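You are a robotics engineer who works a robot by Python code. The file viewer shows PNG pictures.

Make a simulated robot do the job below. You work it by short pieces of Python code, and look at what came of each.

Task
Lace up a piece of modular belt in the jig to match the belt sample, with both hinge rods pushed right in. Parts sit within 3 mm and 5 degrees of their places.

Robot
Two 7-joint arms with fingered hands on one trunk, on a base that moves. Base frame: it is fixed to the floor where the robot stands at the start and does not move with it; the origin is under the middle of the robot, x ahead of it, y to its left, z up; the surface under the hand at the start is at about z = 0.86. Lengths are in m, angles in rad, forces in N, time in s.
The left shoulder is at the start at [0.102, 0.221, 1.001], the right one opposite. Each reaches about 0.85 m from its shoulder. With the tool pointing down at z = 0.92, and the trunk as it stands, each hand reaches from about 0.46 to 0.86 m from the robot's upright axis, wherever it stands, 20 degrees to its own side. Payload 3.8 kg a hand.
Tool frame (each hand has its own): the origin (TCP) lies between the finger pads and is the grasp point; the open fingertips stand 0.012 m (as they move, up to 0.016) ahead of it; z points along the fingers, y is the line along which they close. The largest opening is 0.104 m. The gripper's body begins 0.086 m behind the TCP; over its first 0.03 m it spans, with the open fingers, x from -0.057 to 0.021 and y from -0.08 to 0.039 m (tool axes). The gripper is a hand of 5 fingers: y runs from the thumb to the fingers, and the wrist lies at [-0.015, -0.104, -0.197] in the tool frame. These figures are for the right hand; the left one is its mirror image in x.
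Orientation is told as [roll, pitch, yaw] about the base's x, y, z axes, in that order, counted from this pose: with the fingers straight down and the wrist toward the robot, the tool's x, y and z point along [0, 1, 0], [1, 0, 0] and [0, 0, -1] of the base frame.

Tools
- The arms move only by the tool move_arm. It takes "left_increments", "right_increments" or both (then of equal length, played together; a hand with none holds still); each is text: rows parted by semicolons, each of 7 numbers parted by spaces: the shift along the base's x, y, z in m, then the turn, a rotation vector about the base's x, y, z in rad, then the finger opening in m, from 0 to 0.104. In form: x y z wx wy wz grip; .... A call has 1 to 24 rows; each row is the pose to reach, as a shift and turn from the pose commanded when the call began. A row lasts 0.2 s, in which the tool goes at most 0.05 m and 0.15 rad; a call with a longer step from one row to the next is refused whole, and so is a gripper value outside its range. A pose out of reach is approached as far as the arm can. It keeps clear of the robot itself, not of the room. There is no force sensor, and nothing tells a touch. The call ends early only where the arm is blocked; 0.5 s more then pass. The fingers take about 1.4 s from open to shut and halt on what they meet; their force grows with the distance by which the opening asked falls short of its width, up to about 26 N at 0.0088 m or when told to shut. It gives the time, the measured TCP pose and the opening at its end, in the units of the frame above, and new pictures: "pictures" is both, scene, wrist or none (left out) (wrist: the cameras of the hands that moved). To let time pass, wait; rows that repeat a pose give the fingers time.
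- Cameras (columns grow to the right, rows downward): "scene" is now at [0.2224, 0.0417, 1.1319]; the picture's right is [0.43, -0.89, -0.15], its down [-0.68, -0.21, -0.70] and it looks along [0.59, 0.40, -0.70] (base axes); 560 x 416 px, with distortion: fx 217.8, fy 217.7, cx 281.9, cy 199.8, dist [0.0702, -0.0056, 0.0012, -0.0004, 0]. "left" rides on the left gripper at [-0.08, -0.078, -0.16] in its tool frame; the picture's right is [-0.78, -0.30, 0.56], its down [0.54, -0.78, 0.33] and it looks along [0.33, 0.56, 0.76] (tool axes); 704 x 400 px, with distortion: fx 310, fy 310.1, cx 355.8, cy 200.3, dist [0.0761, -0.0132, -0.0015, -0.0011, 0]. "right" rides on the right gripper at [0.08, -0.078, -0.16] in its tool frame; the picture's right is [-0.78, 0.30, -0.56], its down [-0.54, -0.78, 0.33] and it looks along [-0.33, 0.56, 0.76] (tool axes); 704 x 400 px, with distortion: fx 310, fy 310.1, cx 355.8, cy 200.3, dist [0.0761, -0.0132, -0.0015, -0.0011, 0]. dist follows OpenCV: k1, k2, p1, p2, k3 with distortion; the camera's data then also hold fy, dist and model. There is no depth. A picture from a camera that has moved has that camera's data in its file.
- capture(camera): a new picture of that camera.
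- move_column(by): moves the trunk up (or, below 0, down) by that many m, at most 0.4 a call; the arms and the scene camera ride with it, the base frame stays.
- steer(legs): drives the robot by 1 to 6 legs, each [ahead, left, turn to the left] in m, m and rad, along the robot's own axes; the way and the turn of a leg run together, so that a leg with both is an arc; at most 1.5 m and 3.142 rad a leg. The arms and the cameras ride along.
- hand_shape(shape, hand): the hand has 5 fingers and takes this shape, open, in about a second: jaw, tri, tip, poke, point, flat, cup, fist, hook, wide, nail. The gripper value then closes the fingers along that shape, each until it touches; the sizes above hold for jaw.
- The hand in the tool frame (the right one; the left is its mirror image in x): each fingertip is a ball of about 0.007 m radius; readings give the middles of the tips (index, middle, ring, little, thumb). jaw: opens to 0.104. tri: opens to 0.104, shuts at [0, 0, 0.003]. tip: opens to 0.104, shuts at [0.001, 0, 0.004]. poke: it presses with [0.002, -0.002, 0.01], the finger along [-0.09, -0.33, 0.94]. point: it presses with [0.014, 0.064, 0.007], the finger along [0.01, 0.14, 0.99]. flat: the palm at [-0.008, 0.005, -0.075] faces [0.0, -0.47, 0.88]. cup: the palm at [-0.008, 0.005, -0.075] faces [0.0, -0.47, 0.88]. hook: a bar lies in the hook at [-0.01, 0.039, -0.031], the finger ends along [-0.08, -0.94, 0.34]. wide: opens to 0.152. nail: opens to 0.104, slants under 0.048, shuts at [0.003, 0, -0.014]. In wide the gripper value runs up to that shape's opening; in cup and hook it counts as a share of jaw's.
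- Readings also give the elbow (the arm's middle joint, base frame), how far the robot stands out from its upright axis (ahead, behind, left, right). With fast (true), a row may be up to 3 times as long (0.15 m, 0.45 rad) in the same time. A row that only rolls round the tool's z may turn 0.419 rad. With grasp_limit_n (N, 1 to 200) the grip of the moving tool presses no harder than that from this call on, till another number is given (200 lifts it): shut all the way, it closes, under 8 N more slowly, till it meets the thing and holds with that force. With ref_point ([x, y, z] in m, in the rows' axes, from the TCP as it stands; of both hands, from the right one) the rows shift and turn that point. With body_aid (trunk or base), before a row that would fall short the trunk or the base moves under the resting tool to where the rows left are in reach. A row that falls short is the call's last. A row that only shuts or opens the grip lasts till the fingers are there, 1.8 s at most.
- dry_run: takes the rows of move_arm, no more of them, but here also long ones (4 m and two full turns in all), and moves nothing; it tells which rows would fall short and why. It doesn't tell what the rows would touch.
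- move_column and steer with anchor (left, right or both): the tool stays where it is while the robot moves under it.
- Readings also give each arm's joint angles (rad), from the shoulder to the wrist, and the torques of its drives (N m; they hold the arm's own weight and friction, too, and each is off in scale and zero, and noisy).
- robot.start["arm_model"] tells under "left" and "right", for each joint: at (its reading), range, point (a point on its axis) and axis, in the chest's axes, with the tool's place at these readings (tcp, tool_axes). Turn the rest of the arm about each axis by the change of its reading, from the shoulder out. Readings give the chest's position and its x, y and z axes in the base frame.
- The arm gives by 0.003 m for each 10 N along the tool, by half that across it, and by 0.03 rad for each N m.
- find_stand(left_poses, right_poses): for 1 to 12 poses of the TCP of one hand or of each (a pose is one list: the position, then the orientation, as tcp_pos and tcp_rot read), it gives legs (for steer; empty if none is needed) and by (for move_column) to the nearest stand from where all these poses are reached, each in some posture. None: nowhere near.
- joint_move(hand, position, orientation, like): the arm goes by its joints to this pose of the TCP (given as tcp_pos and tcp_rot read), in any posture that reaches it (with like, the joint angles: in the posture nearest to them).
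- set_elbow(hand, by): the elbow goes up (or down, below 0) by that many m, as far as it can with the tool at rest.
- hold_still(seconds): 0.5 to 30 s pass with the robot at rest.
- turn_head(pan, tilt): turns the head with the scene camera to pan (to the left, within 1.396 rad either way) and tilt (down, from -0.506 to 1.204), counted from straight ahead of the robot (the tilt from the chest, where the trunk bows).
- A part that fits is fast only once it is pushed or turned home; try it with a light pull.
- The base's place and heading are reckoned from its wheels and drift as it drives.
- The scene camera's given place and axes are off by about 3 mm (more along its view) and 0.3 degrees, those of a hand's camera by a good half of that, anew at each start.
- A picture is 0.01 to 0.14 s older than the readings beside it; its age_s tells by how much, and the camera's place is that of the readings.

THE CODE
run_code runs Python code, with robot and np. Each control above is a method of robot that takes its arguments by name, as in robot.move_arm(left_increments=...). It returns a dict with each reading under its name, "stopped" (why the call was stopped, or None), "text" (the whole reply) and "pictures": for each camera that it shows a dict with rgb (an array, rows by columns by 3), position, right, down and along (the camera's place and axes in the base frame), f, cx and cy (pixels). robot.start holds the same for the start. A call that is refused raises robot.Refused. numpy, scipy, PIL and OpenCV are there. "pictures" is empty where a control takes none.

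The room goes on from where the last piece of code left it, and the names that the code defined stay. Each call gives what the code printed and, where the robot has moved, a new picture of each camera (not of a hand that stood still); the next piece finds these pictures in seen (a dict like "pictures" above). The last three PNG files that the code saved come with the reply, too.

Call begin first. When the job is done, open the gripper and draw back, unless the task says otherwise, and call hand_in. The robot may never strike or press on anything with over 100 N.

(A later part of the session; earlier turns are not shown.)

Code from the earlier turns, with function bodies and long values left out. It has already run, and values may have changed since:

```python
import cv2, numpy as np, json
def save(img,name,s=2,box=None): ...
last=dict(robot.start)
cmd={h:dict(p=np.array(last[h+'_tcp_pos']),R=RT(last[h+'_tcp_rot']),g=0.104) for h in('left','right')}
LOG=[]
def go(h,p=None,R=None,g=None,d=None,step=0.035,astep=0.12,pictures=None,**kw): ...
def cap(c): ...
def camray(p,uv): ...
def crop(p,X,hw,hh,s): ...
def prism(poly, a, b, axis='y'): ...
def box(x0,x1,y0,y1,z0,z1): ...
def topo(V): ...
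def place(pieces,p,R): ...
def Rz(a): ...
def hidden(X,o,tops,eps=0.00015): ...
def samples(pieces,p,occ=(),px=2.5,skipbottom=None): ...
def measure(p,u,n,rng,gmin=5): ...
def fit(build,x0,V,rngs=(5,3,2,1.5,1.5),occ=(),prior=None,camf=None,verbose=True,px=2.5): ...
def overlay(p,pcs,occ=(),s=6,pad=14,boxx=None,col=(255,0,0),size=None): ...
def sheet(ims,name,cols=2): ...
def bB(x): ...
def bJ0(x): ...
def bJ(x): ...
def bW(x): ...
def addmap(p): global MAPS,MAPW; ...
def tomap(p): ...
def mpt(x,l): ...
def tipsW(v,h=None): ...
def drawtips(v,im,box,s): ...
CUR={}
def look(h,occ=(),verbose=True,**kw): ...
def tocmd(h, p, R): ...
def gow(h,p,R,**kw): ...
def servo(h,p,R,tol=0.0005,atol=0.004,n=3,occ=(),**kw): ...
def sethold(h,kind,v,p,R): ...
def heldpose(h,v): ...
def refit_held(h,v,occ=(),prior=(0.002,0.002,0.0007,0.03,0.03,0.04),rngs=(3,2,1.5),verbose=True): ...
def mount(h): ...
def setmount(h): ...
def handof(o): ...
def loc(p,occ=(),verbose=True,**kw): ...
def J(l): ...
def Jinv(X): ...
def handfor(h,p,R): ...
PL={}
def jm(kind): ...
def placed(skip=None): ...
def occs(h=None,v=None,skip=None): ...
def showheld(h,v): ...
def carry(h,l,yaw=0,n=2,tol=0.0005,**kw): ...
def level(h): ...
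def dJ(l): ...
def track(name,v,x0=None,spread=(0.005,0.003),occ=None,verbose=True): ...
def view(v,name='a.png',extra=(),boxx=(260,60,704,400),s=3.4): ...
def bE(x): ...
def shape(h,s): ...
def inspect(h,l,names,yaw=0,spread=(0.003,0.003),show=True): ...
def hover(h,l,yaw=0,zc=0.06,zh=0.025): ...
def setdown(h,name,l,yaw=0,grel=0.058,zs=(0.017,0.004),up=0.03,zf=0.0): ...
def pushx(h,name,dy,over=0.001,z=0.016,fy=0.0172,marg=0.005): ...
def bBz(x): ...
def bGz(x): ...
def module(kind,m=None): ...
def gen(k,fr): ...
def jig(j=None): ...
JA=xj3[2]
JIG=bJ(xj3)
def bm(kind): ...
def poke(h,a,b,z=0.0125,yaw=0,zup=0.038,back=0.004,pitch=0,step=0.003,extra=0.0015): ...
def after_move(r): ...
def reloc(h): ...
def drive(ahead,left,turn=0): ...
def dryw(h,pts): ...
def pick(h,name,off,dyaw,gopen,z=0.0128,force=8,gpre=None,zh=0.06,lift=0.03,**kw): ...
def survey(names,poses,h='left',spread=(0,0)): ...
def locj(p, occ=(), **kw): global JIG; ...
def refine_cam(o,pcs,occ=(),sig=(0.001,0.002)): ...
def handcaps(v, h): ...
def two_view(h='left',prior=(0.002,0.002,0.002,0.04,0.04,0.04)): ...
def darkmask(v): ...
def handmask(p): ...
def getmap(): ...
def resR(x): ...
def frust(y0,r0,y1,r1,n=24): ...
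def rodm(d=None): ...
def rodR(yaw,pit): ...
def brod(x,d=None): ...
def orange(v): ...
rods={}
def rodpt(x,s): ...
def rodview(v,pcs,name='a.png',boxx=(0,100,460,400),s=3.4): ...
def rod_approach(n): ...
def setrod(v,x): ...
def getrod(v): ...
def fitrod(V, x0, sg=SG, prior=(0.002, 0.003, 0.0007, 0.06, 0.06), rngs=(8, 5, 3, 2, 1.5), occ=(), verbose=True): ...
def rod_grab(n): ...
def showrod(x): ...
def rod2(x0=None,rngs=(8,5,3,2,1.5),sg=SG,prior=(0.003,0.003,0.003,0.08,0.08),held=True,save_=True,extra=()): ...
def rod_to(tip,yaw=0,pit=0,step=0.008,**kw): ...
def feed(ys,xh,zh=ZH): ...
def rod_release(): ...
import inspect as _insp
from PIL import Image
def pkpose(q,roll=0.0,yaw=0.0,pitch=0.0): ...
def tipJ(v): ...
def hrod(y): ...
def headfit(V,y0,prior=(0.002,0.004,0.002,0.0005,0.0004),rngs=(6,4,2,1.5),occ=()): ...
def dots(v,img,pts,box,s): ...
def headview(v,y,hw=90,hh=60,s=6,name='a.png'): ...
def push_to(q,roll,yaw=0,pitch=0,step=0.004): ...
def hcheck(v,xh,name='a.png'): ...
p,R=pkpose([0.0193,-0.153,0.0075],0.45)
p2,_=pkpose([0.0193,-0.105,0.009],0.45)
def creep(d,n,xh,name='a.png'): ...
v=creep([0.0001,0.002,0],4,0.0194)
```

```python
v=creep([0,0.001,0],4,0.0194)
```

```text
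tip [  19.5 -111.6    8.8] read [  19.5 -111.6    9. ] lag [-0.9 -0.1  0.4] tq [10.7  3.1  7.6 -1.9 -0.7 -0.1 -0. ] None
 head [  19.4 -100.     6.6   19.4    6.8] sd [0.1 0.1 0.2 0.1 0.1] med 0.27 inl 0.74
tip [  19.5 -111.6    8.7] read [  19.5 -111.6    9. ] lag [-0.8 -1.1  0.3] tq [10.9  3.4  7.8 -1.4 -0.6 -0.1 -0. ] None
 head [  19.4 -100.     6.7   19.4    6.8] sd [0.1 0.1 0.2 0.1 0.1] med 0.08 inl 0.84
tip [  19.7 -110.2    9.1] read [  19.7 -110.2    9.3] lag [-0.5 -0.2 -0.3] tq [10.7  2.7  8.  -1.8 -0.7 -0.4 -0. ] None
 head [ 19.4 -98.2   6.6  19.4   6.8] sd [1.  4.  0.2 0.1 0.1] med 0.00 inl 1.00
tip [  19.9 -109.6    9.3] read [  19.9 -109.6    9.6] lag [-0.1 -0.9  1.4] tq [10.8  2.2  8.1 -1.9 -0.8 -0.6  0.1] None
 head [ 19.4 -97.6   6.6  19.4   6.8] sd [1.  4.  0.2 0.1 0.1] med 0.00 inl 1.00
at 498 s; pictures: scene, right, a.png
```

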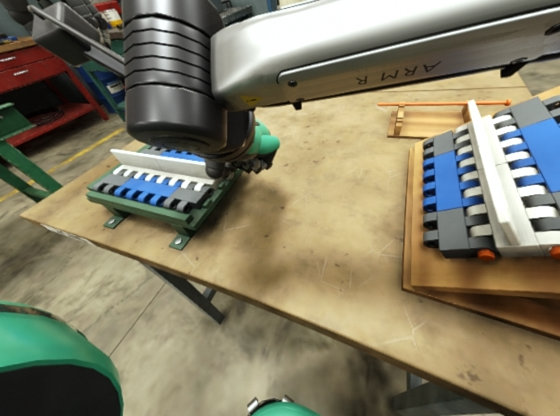

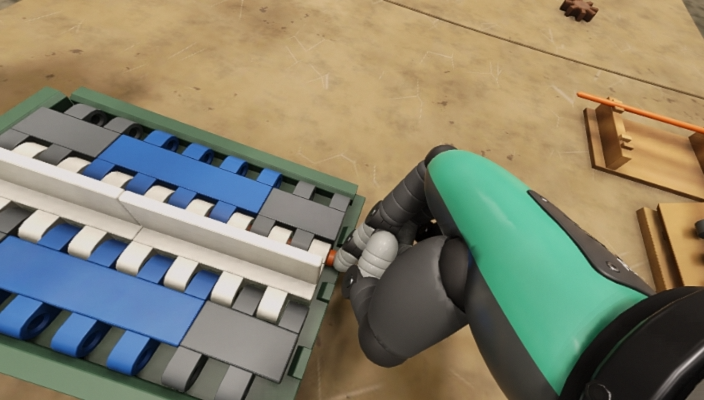

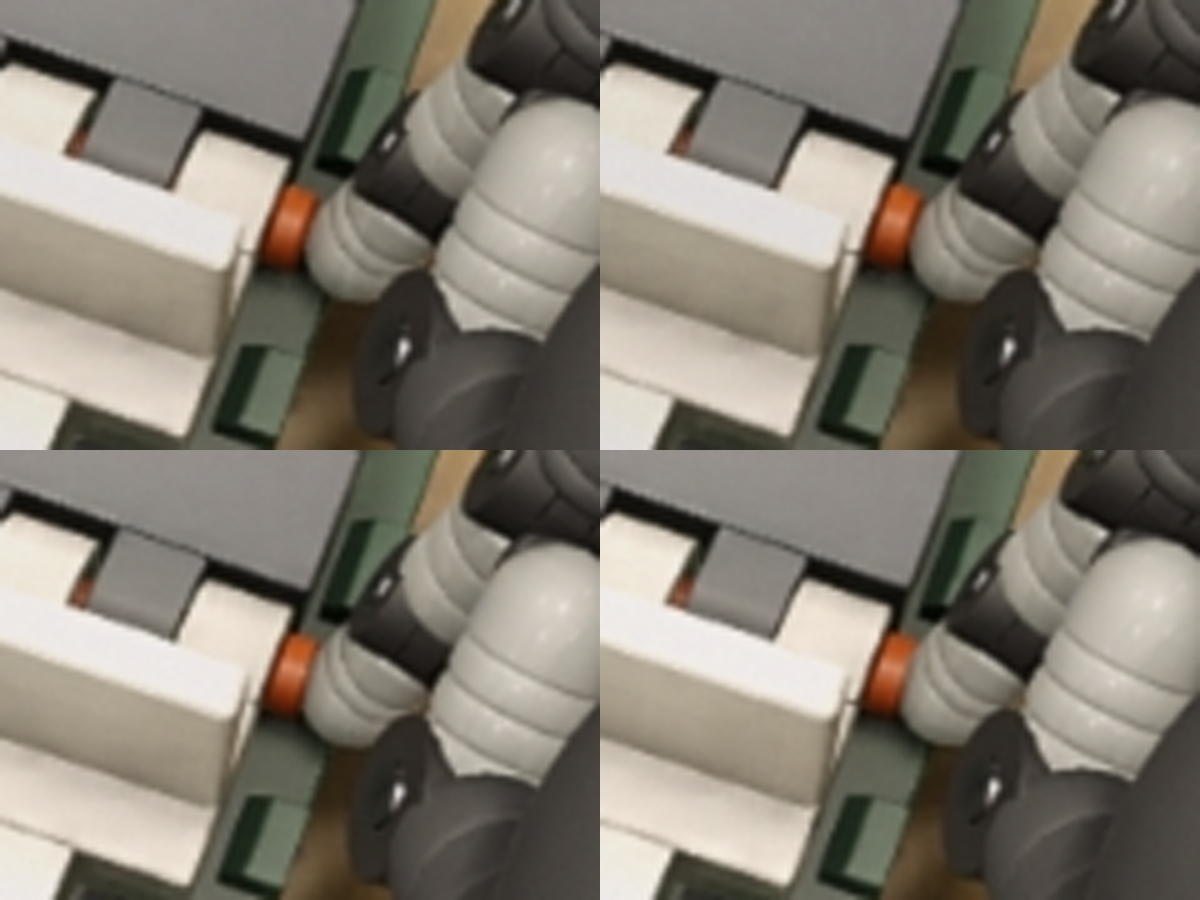

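```python
v=creep([0,0.001,0],2,0.0194,name='b.png')
go('right',d=dJ([0,-0.012,0.0]),step=0.004);go('right',d=dJ([0,-0.01,0.03]),step=0.015)
v=look('right',placed(),verbose=False)
Image.fromarray(crop(v,J([0.0,-0.09,0.007]),110,80,5)).save('a.png')
```

```text
tip [  19.9 -109.2    9.1] read [  19.4 -109.9    8.6] lag [-0.3 -1.6 -0.1] tq [11.   1.7  8.6 -1.9 -0.8 -0.9  0.1] None
 head [ 19.4 -97.9   6.6  19.4   6.8] sd [1.  4.  0.2 0.1 0.1] med 0.00 inl 1.00
tip [  19.9 -108.9    9.1] read [  20.8 -109.1    8.8] lag [-0.2 -2.4 -0.1] tq [11.3  1.4  9.  -1.5 -0.8 -1.2  0.2] None
 head [ 19.4 -97.1   6.6  19.4   6.8] sd [1.  4.  0.2 0.1 0.1] med 0.00 inl 1.00
at 501 s; pictures: scene, right, b.png, a.png
```

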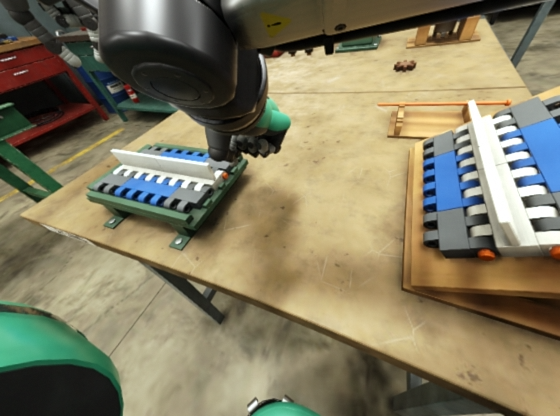

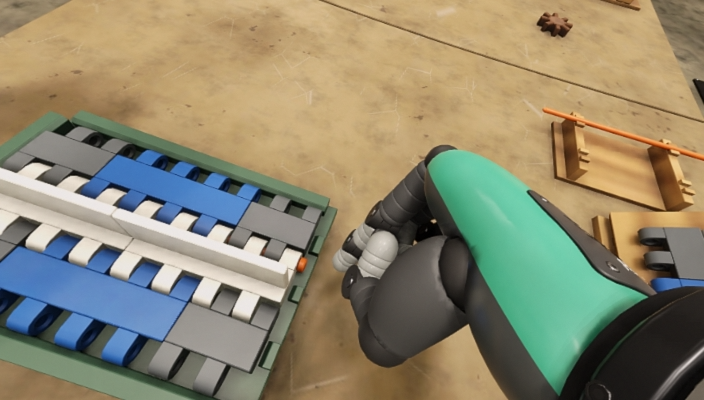

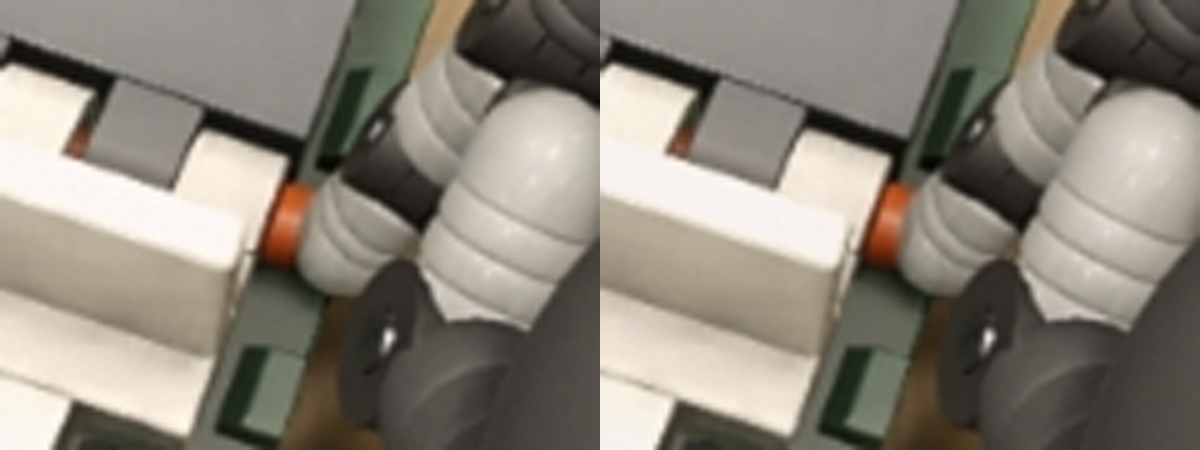

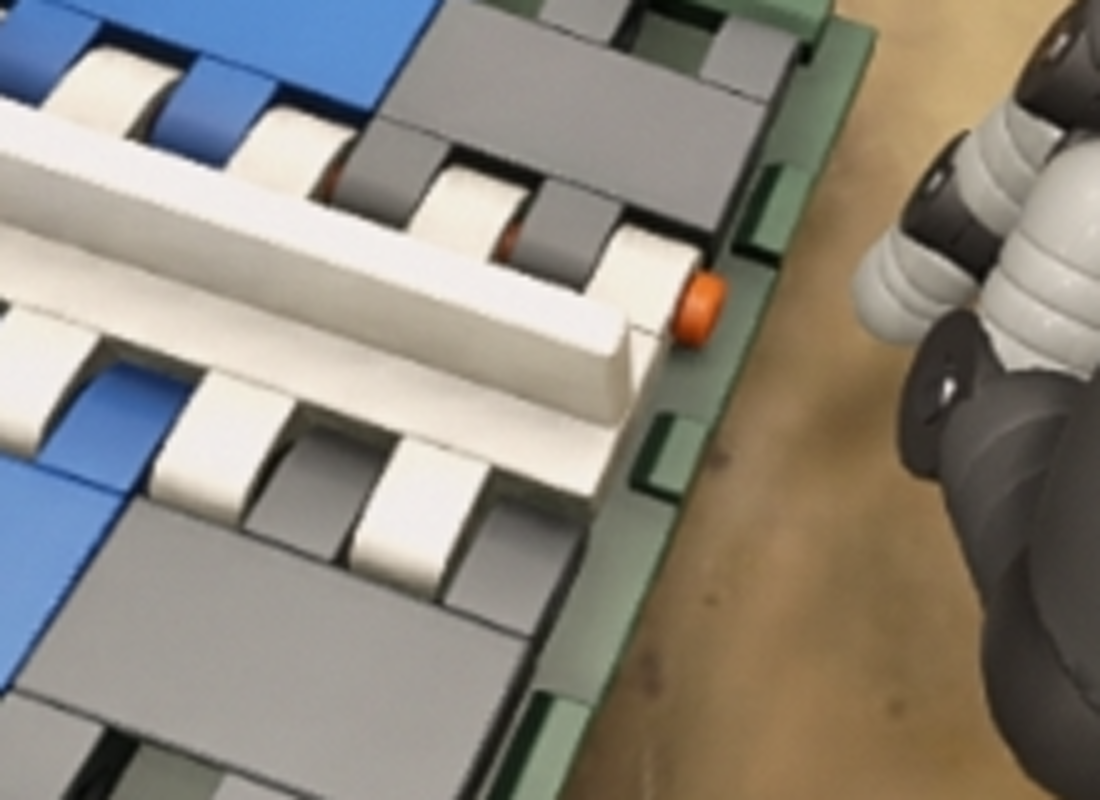

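```python
v_a=CUR['right']
gow('right',J([0.03,-0.13,0.07]),[0.1,0,JA]);v_b=look('right',placed(),verbose=False)
gow('right',J([0.04,-0.04,0.09]),[0.1,0,JA+0.1]);v_c=look('right',placed(),verbose=False)
gow('right',J([0.03,-0.17,0.07]),[0.0,0,JA]);v_d=look('right',placed(),verbose=False)
for n in PL: track(n,[v_a,v_b,v_c,v_d],spread=(0,0))
sheet([overlay(v,JIG+placed(),size=(900,700)) for v in (v_b,v_c)],'a.png')
```

```text
G2 fit n 457 med px 0.13 inl 0.95 x [37.75 76.76  4.82] sd [0.03 0.03 1.49]
B2 fit n 1242 med px 0.14 inl 0.90 x [38.14  0.49  3.93] sd [0.02 0.02 0.54]
G4 fit n 602 med px 0.15 inl 0.93 x [ 38.24 -75.59   7.16] sd [0.03 0.03 1.42]
G3 fit n 69 med px 0.12 inl 0.91 x [-38.35  76.76   6.94] sd [0.21 0.15 9.72]
B1 fit n 1285 med px 0.29 inl 0.83 x [-38.6    0.23  -0.22] sd [0.02 0.02 0.57]
G1 fit n 974 med px 0.30 inl 0.77 x [-38.36 -75.73 -14.82] sd [0.03 0.02 1.15]
W1 fit n 1726 med px 0.27 inl 0.75 x [ -0.04 -51.78   8.62] sd [0.01 0.03 0.43]
W2 fit n 1118 med px 0.20 inl 0.75 x [-0.36 51.55  0.79] sd [0.02 0.02 0.61]
at 504 s; pictures: scene, right, a.png
```

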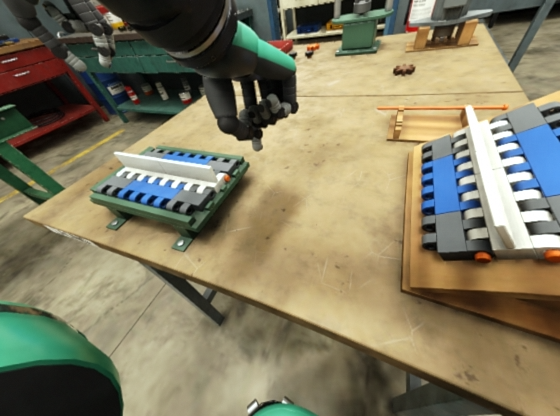

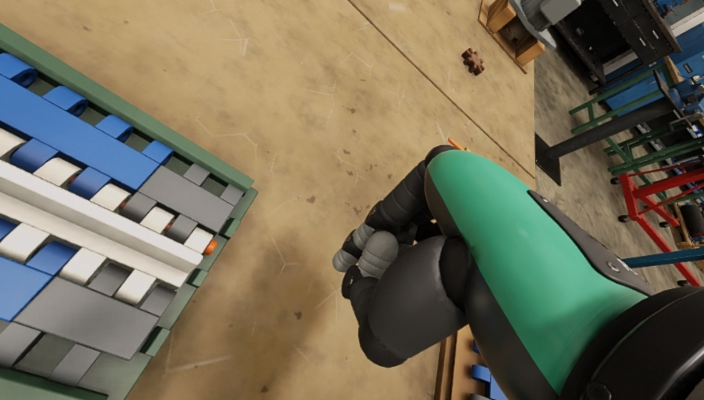

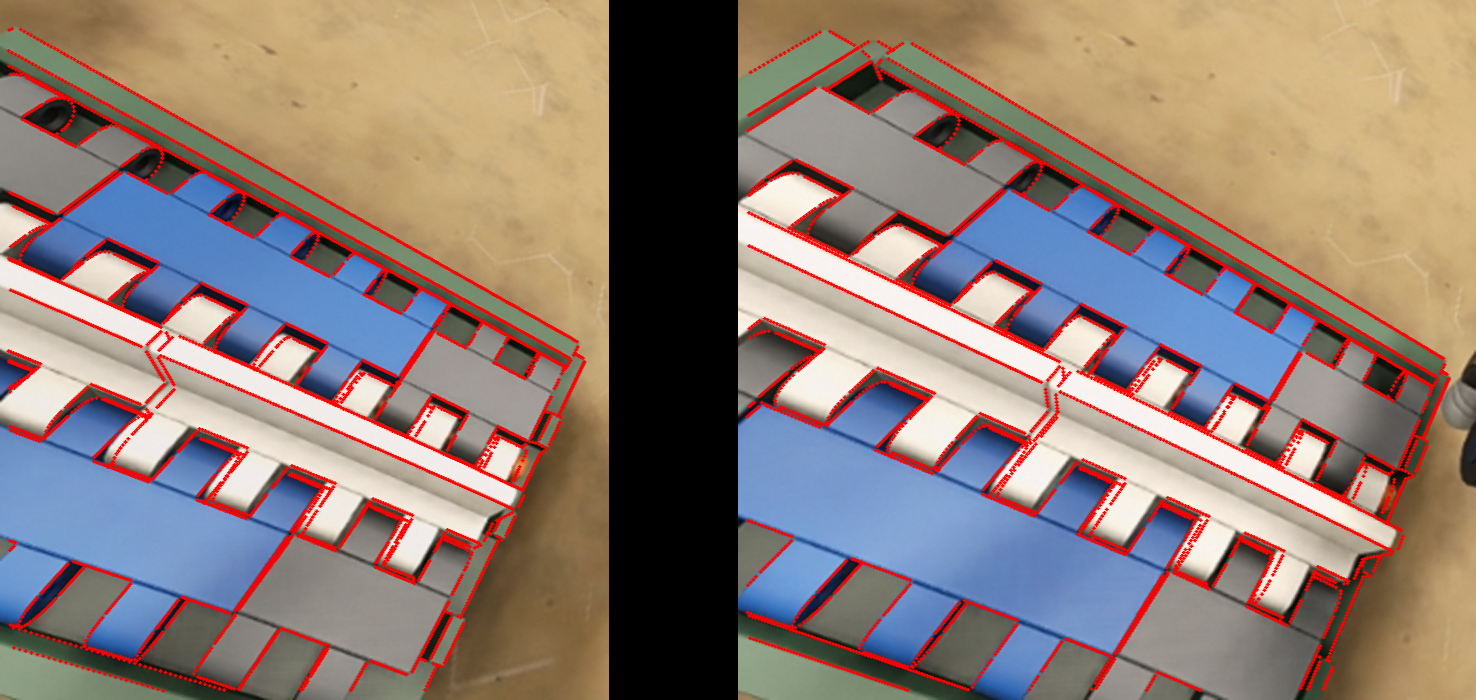

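```python
track('W1',[v_a,v_b,v_c,v_d],x0=[0,-0.0498,0.005],spread=(0,0))
for n in ('G1','B1','W2'): track(n,[v_a,v_b,v_c,v_d],spread=(0,0))
shape('right','tri');look('right',placed(),verbose=False)
gow('right',[0.58,0.16,1.0],[0,0,JA],g=0.024);look('right',verbose=False)
print(rods)
v=rod_approach('far')
```

```text
W1 fit n 2268 med px 0.22 inl 0.80 x [ -0.07 -49.59   8.11] sd [0.01 0.01 0.39]
G1 fit n 974 med px 0.29 inl 0.77 x [-38.36 -75.73 -14.98] sd [0.03 0.02 1.14]
B1 fit n 1258 med px 0.28 inl 0.84 x [-38.6    0.23  -0.5 ] sd [0.02 0.02 0.57]
W2 fit n 1110 med px 0.20 inl 0.76 x [-0.36 51.55  0.8 ] sd [0.02 0.02 0.61]
{'near': array([ 0.6719, -0.0963,  0.8885,  0.0637,  0.    ]), 'far': array([ 0.7317, -0.0926,  0.8888,  0.064 ,  0.    ])}
 servo err mm [ 0.3  0.5 -0.1] rot [ 0.0039  0.0029 -0.0017]
fit n 2422 med px 0.37 inl 0.73 x [731.27 -92.49 888.99  62.68] sd [0.08 0.12 0.12 0.38]
 servo err mm [-0.5  0.2 -0.7] rot [ 0.0063 -0.0041  0.0004]
0.0235 [[18.5, 85.9, -1.3], [18.6, 70.6, -1.8], [-20.8, 77.6, -0.4]]
at 512 s; pictures: scene, right, a.png
```

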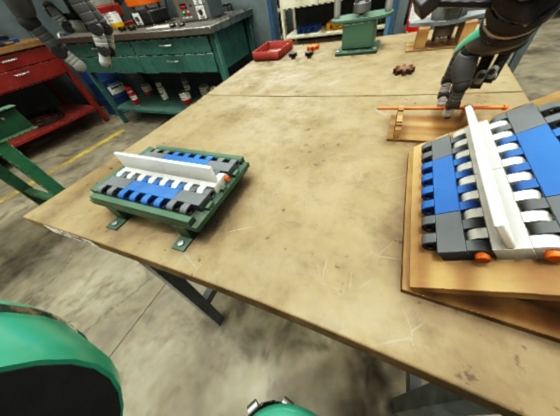

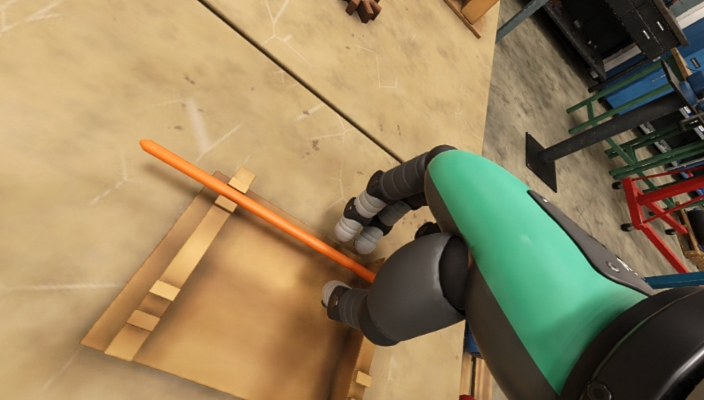

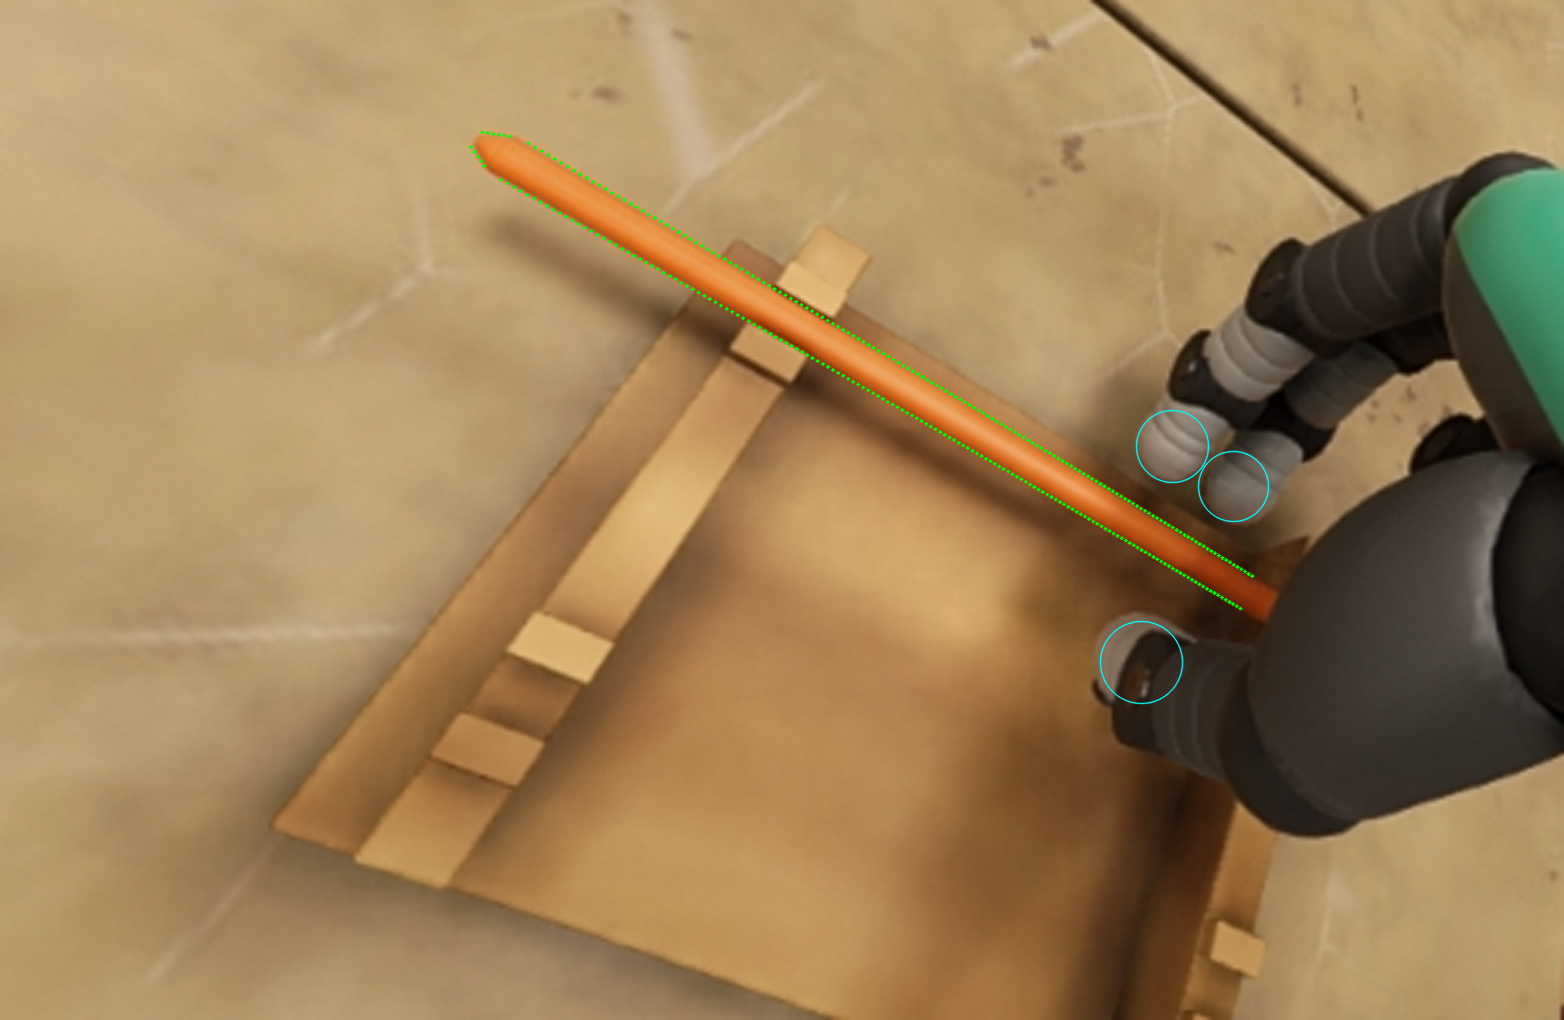

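```python
go('right',g=0.012);go('right',g=0.0,grasp_limit_n=10);vg=look('right')
x=fitrod([vg],rods['far'],prior=(0.002,0.003,0.0001,0.03,0.0003))
print(x,last['right_opening'],np.round((tipsW(vg)[[0,1,4]]-x[:3])@Rz(x[3])*1000,1).tolist())
x[2]=rods['far'][2];x[4]=0
setrod(vg,x);go('right',d=[0,0,0.012],step=0.004);v=look('right',verbose=False)
print(getrod(v));rodview(v,brod(getrod(v)))
```

```text
loc right id 394 shift mm [-0.1  0.  -0.1] hand [725.9 -14.2 891.7] [ 0.0059 -0.0037  0.0635] vs cmd [ -2.4 -55.5 -12.9]
fit n 241 med px 0.17 inl 0.91 x [ 0.87  0.81  0.01 -9.43  0.  ] sd [0.1  0.23 0.11 0.99 0.3 ]
[ 0.7314 -0.0917  0.889   0.0532  0.    ] 0.0 [[7.7, 86.6, -1.9], [8.0, 68.3, -0.7], [-8.2, 77.4, 0.0]]
[ 0.7319 -0.0918  0.9013  0.0536 -0.0003]
at 516 s; pictures: scene, right, a.png
```

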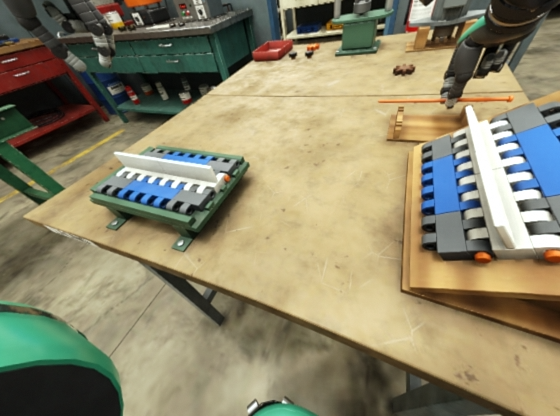

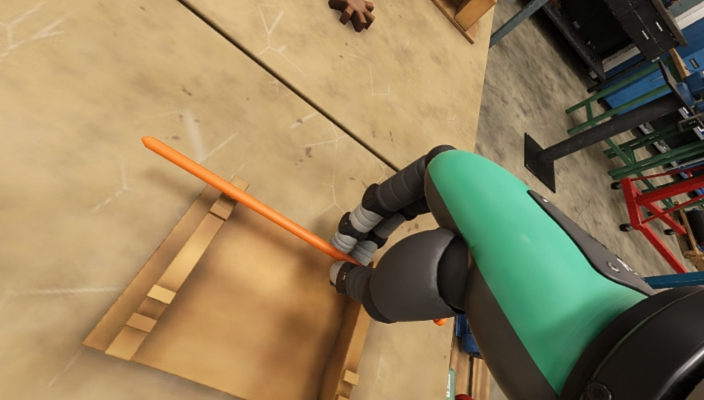

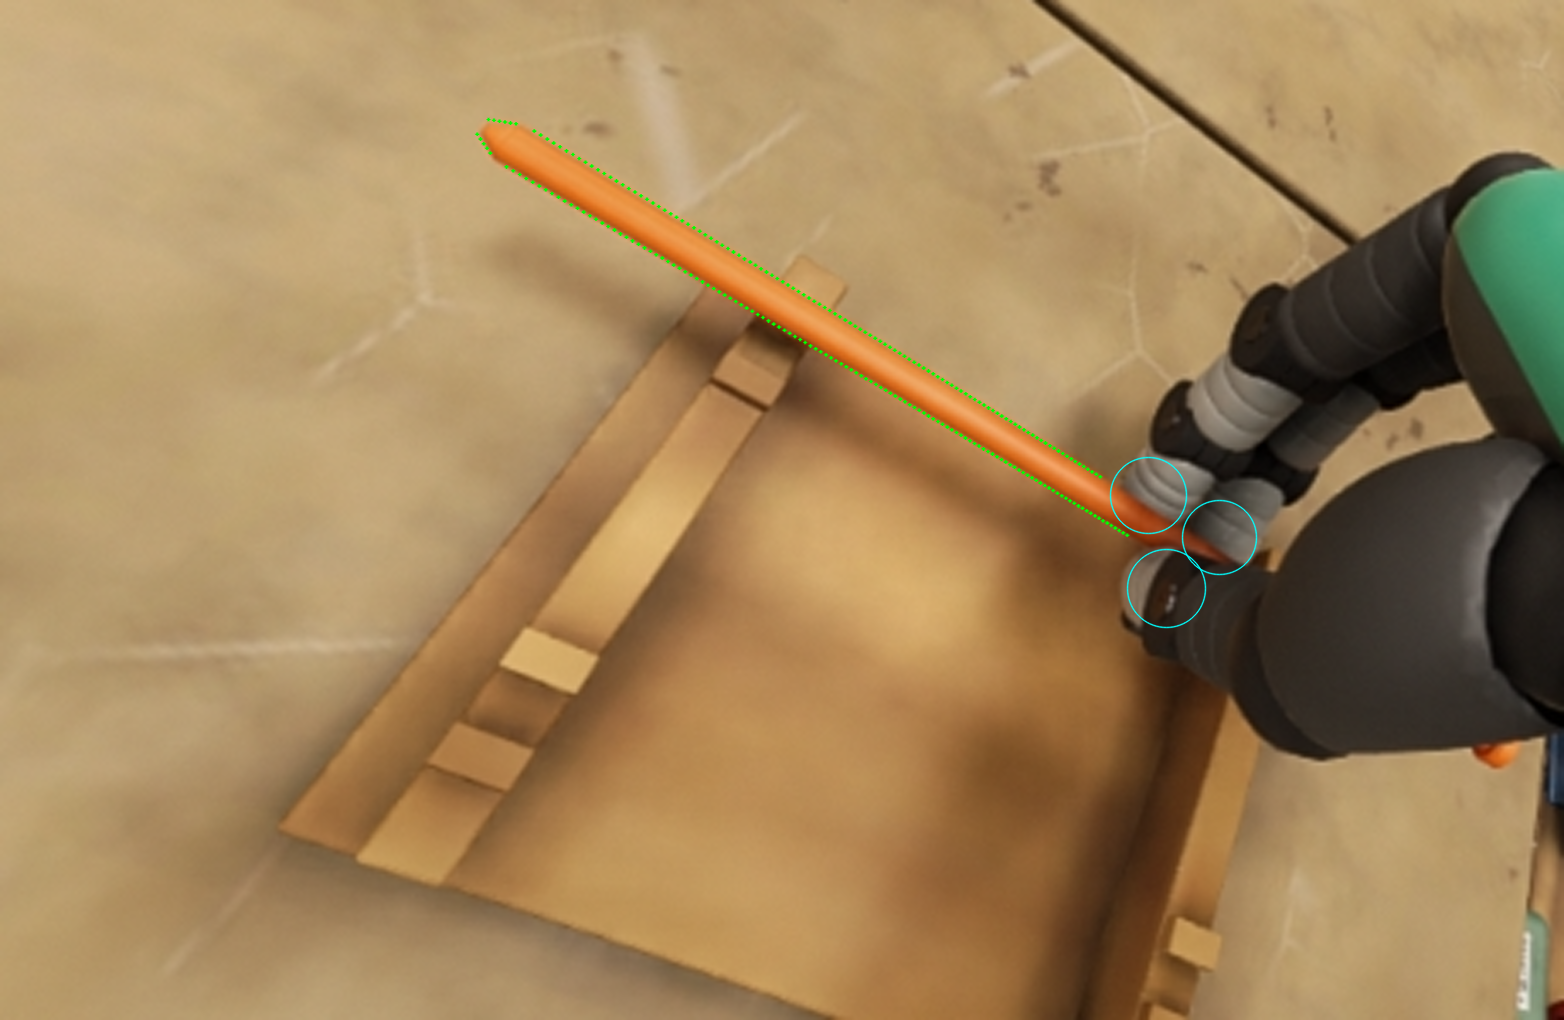

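```python
XH=-0.0193
print(dryw('right',[([0.726,-0.014,0.95],[0,0,JA]),([0.70,0.13,0.96],[0,0,JA]),(J([XH,-0.255,0.05]),[0,0,JA]),(J([XH,-0.25,0.0105]),[0,0,JA]),(J([XH,-0.125,0.0105]),[0,0,JA])]))
go('right',d=[0,0,0.05],step=0.015);look('right',verbose=False)
gow('right',[0.70,0.13,0.96],[0,0,JA],step=0.025);look('right',verbose=False)
gow('right',[0.55,0.135,0.96],[0,0,JA],step=0.025);look('right',verbose=False)
gow('right',J([XH,-0.255,0.05]),[0,0,JA],step=0.025)
xr=rod2()
```

```text
every row is in reach
fit n 49 med px 0.26 inl 0.82 x [-1.99 -2.62 -5.42 -3.64 28.77] sd [ 1.18  2.85  1.43 23.58 27.45]
 rod head [ -21.5 -336.    40.4] tip [ -17.2 -134.6   44.3] yaw -0.0216 pitch 0.0194
at 523 s; pictures: scene, right, a.png
```

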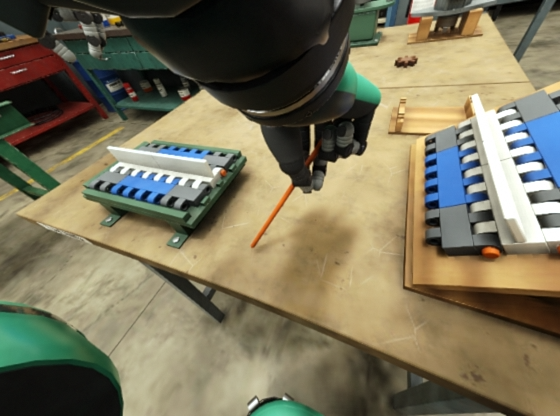

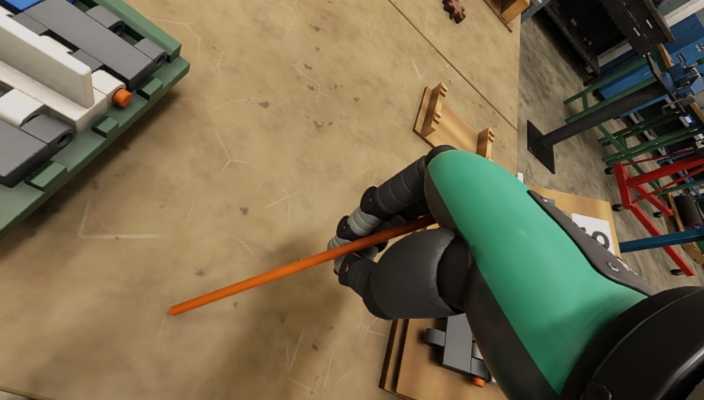

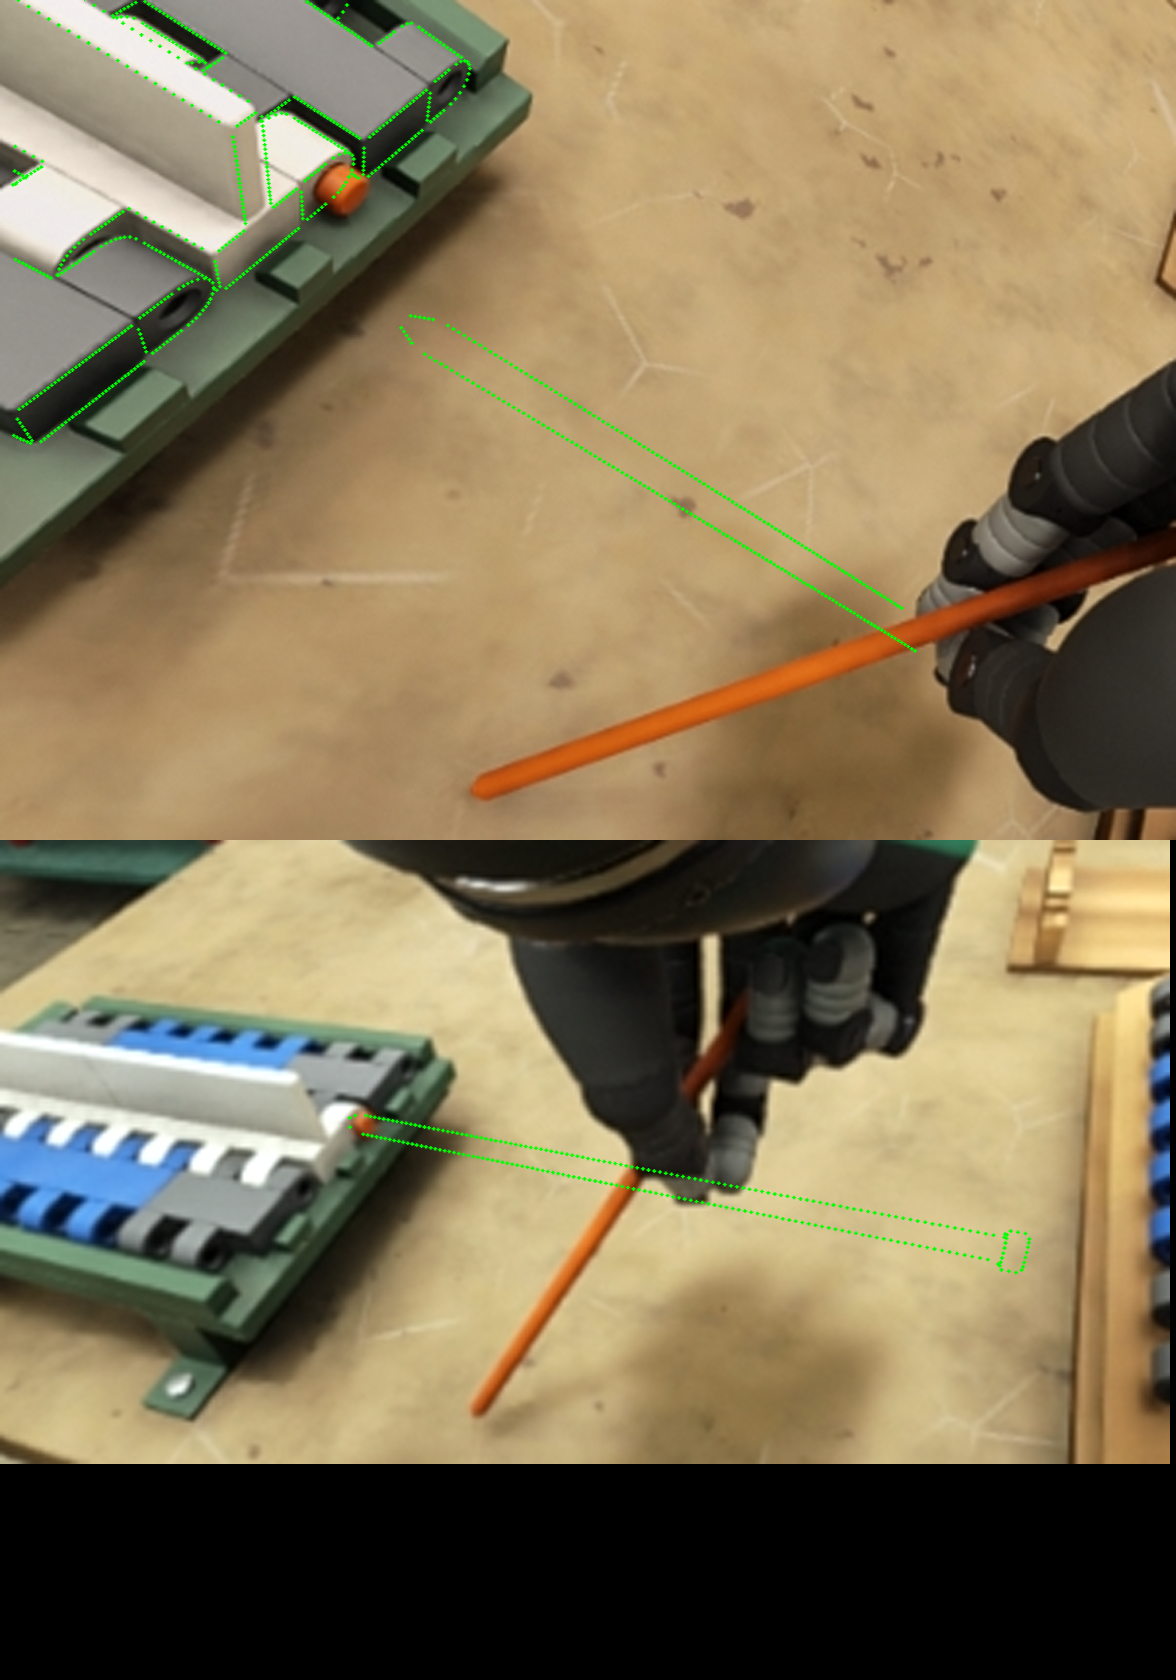

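```python
print(len(LOG),[ (i,LOG[i]['cam']) for i in range(394,len(LOG))])
ids=[i for i in range(395,len(LOG)) if LOG[i]['cam']=='right']
sheet([LOG[i]['rgb'] for i in ids],'a.png',2)
for i in ids: print(i,np.round(LOG[i]['right_p'],3),np.round(LOG[i]['right_tips'][[0,1,4]]*1000,1).tolist())
print(last['right_opening'])
s2=cap('scene');save(s2['rgb'],'b.png',3)
```

```text
401 [(394, 'right'), (395, 'right'), (396, 'right'), (397, 'right'), (398, 'right'), (399, 'right'), (400, 'scene')]
395 [ 0.727 -0.011  0.904] [[8.7, 7.6, 4.2], [-8.0, 7.9, 4.1], [-0.2, -6.9, 2.6]]
396 [ 0.725 -0.012  0.954] [[8.7, 7.6, 4.2], [-8.0, 7.9, 4.1], [-0.2, -6.9, 2.6]]
397 [0.699 0.132 0.961] [[8.7, 7.6, 4.2], [-8.0, 7.9, 4.1], [-0.2, -6.9, 2.6]]
398 [0.549 0.138 0.96 ] [[9.6, 5.9, 3.5], [-9.8, 3.7, 2.1], [0.9, -0.6, 1.2]]
399 [0.378 0.131 0.948] [[8.3, 4.7, 3.7], [-8.6, 4.7, 1.7], [0.9, -0.6, 1.2]]
0.0002
at 523 s; pictures: a.png, b.png
```

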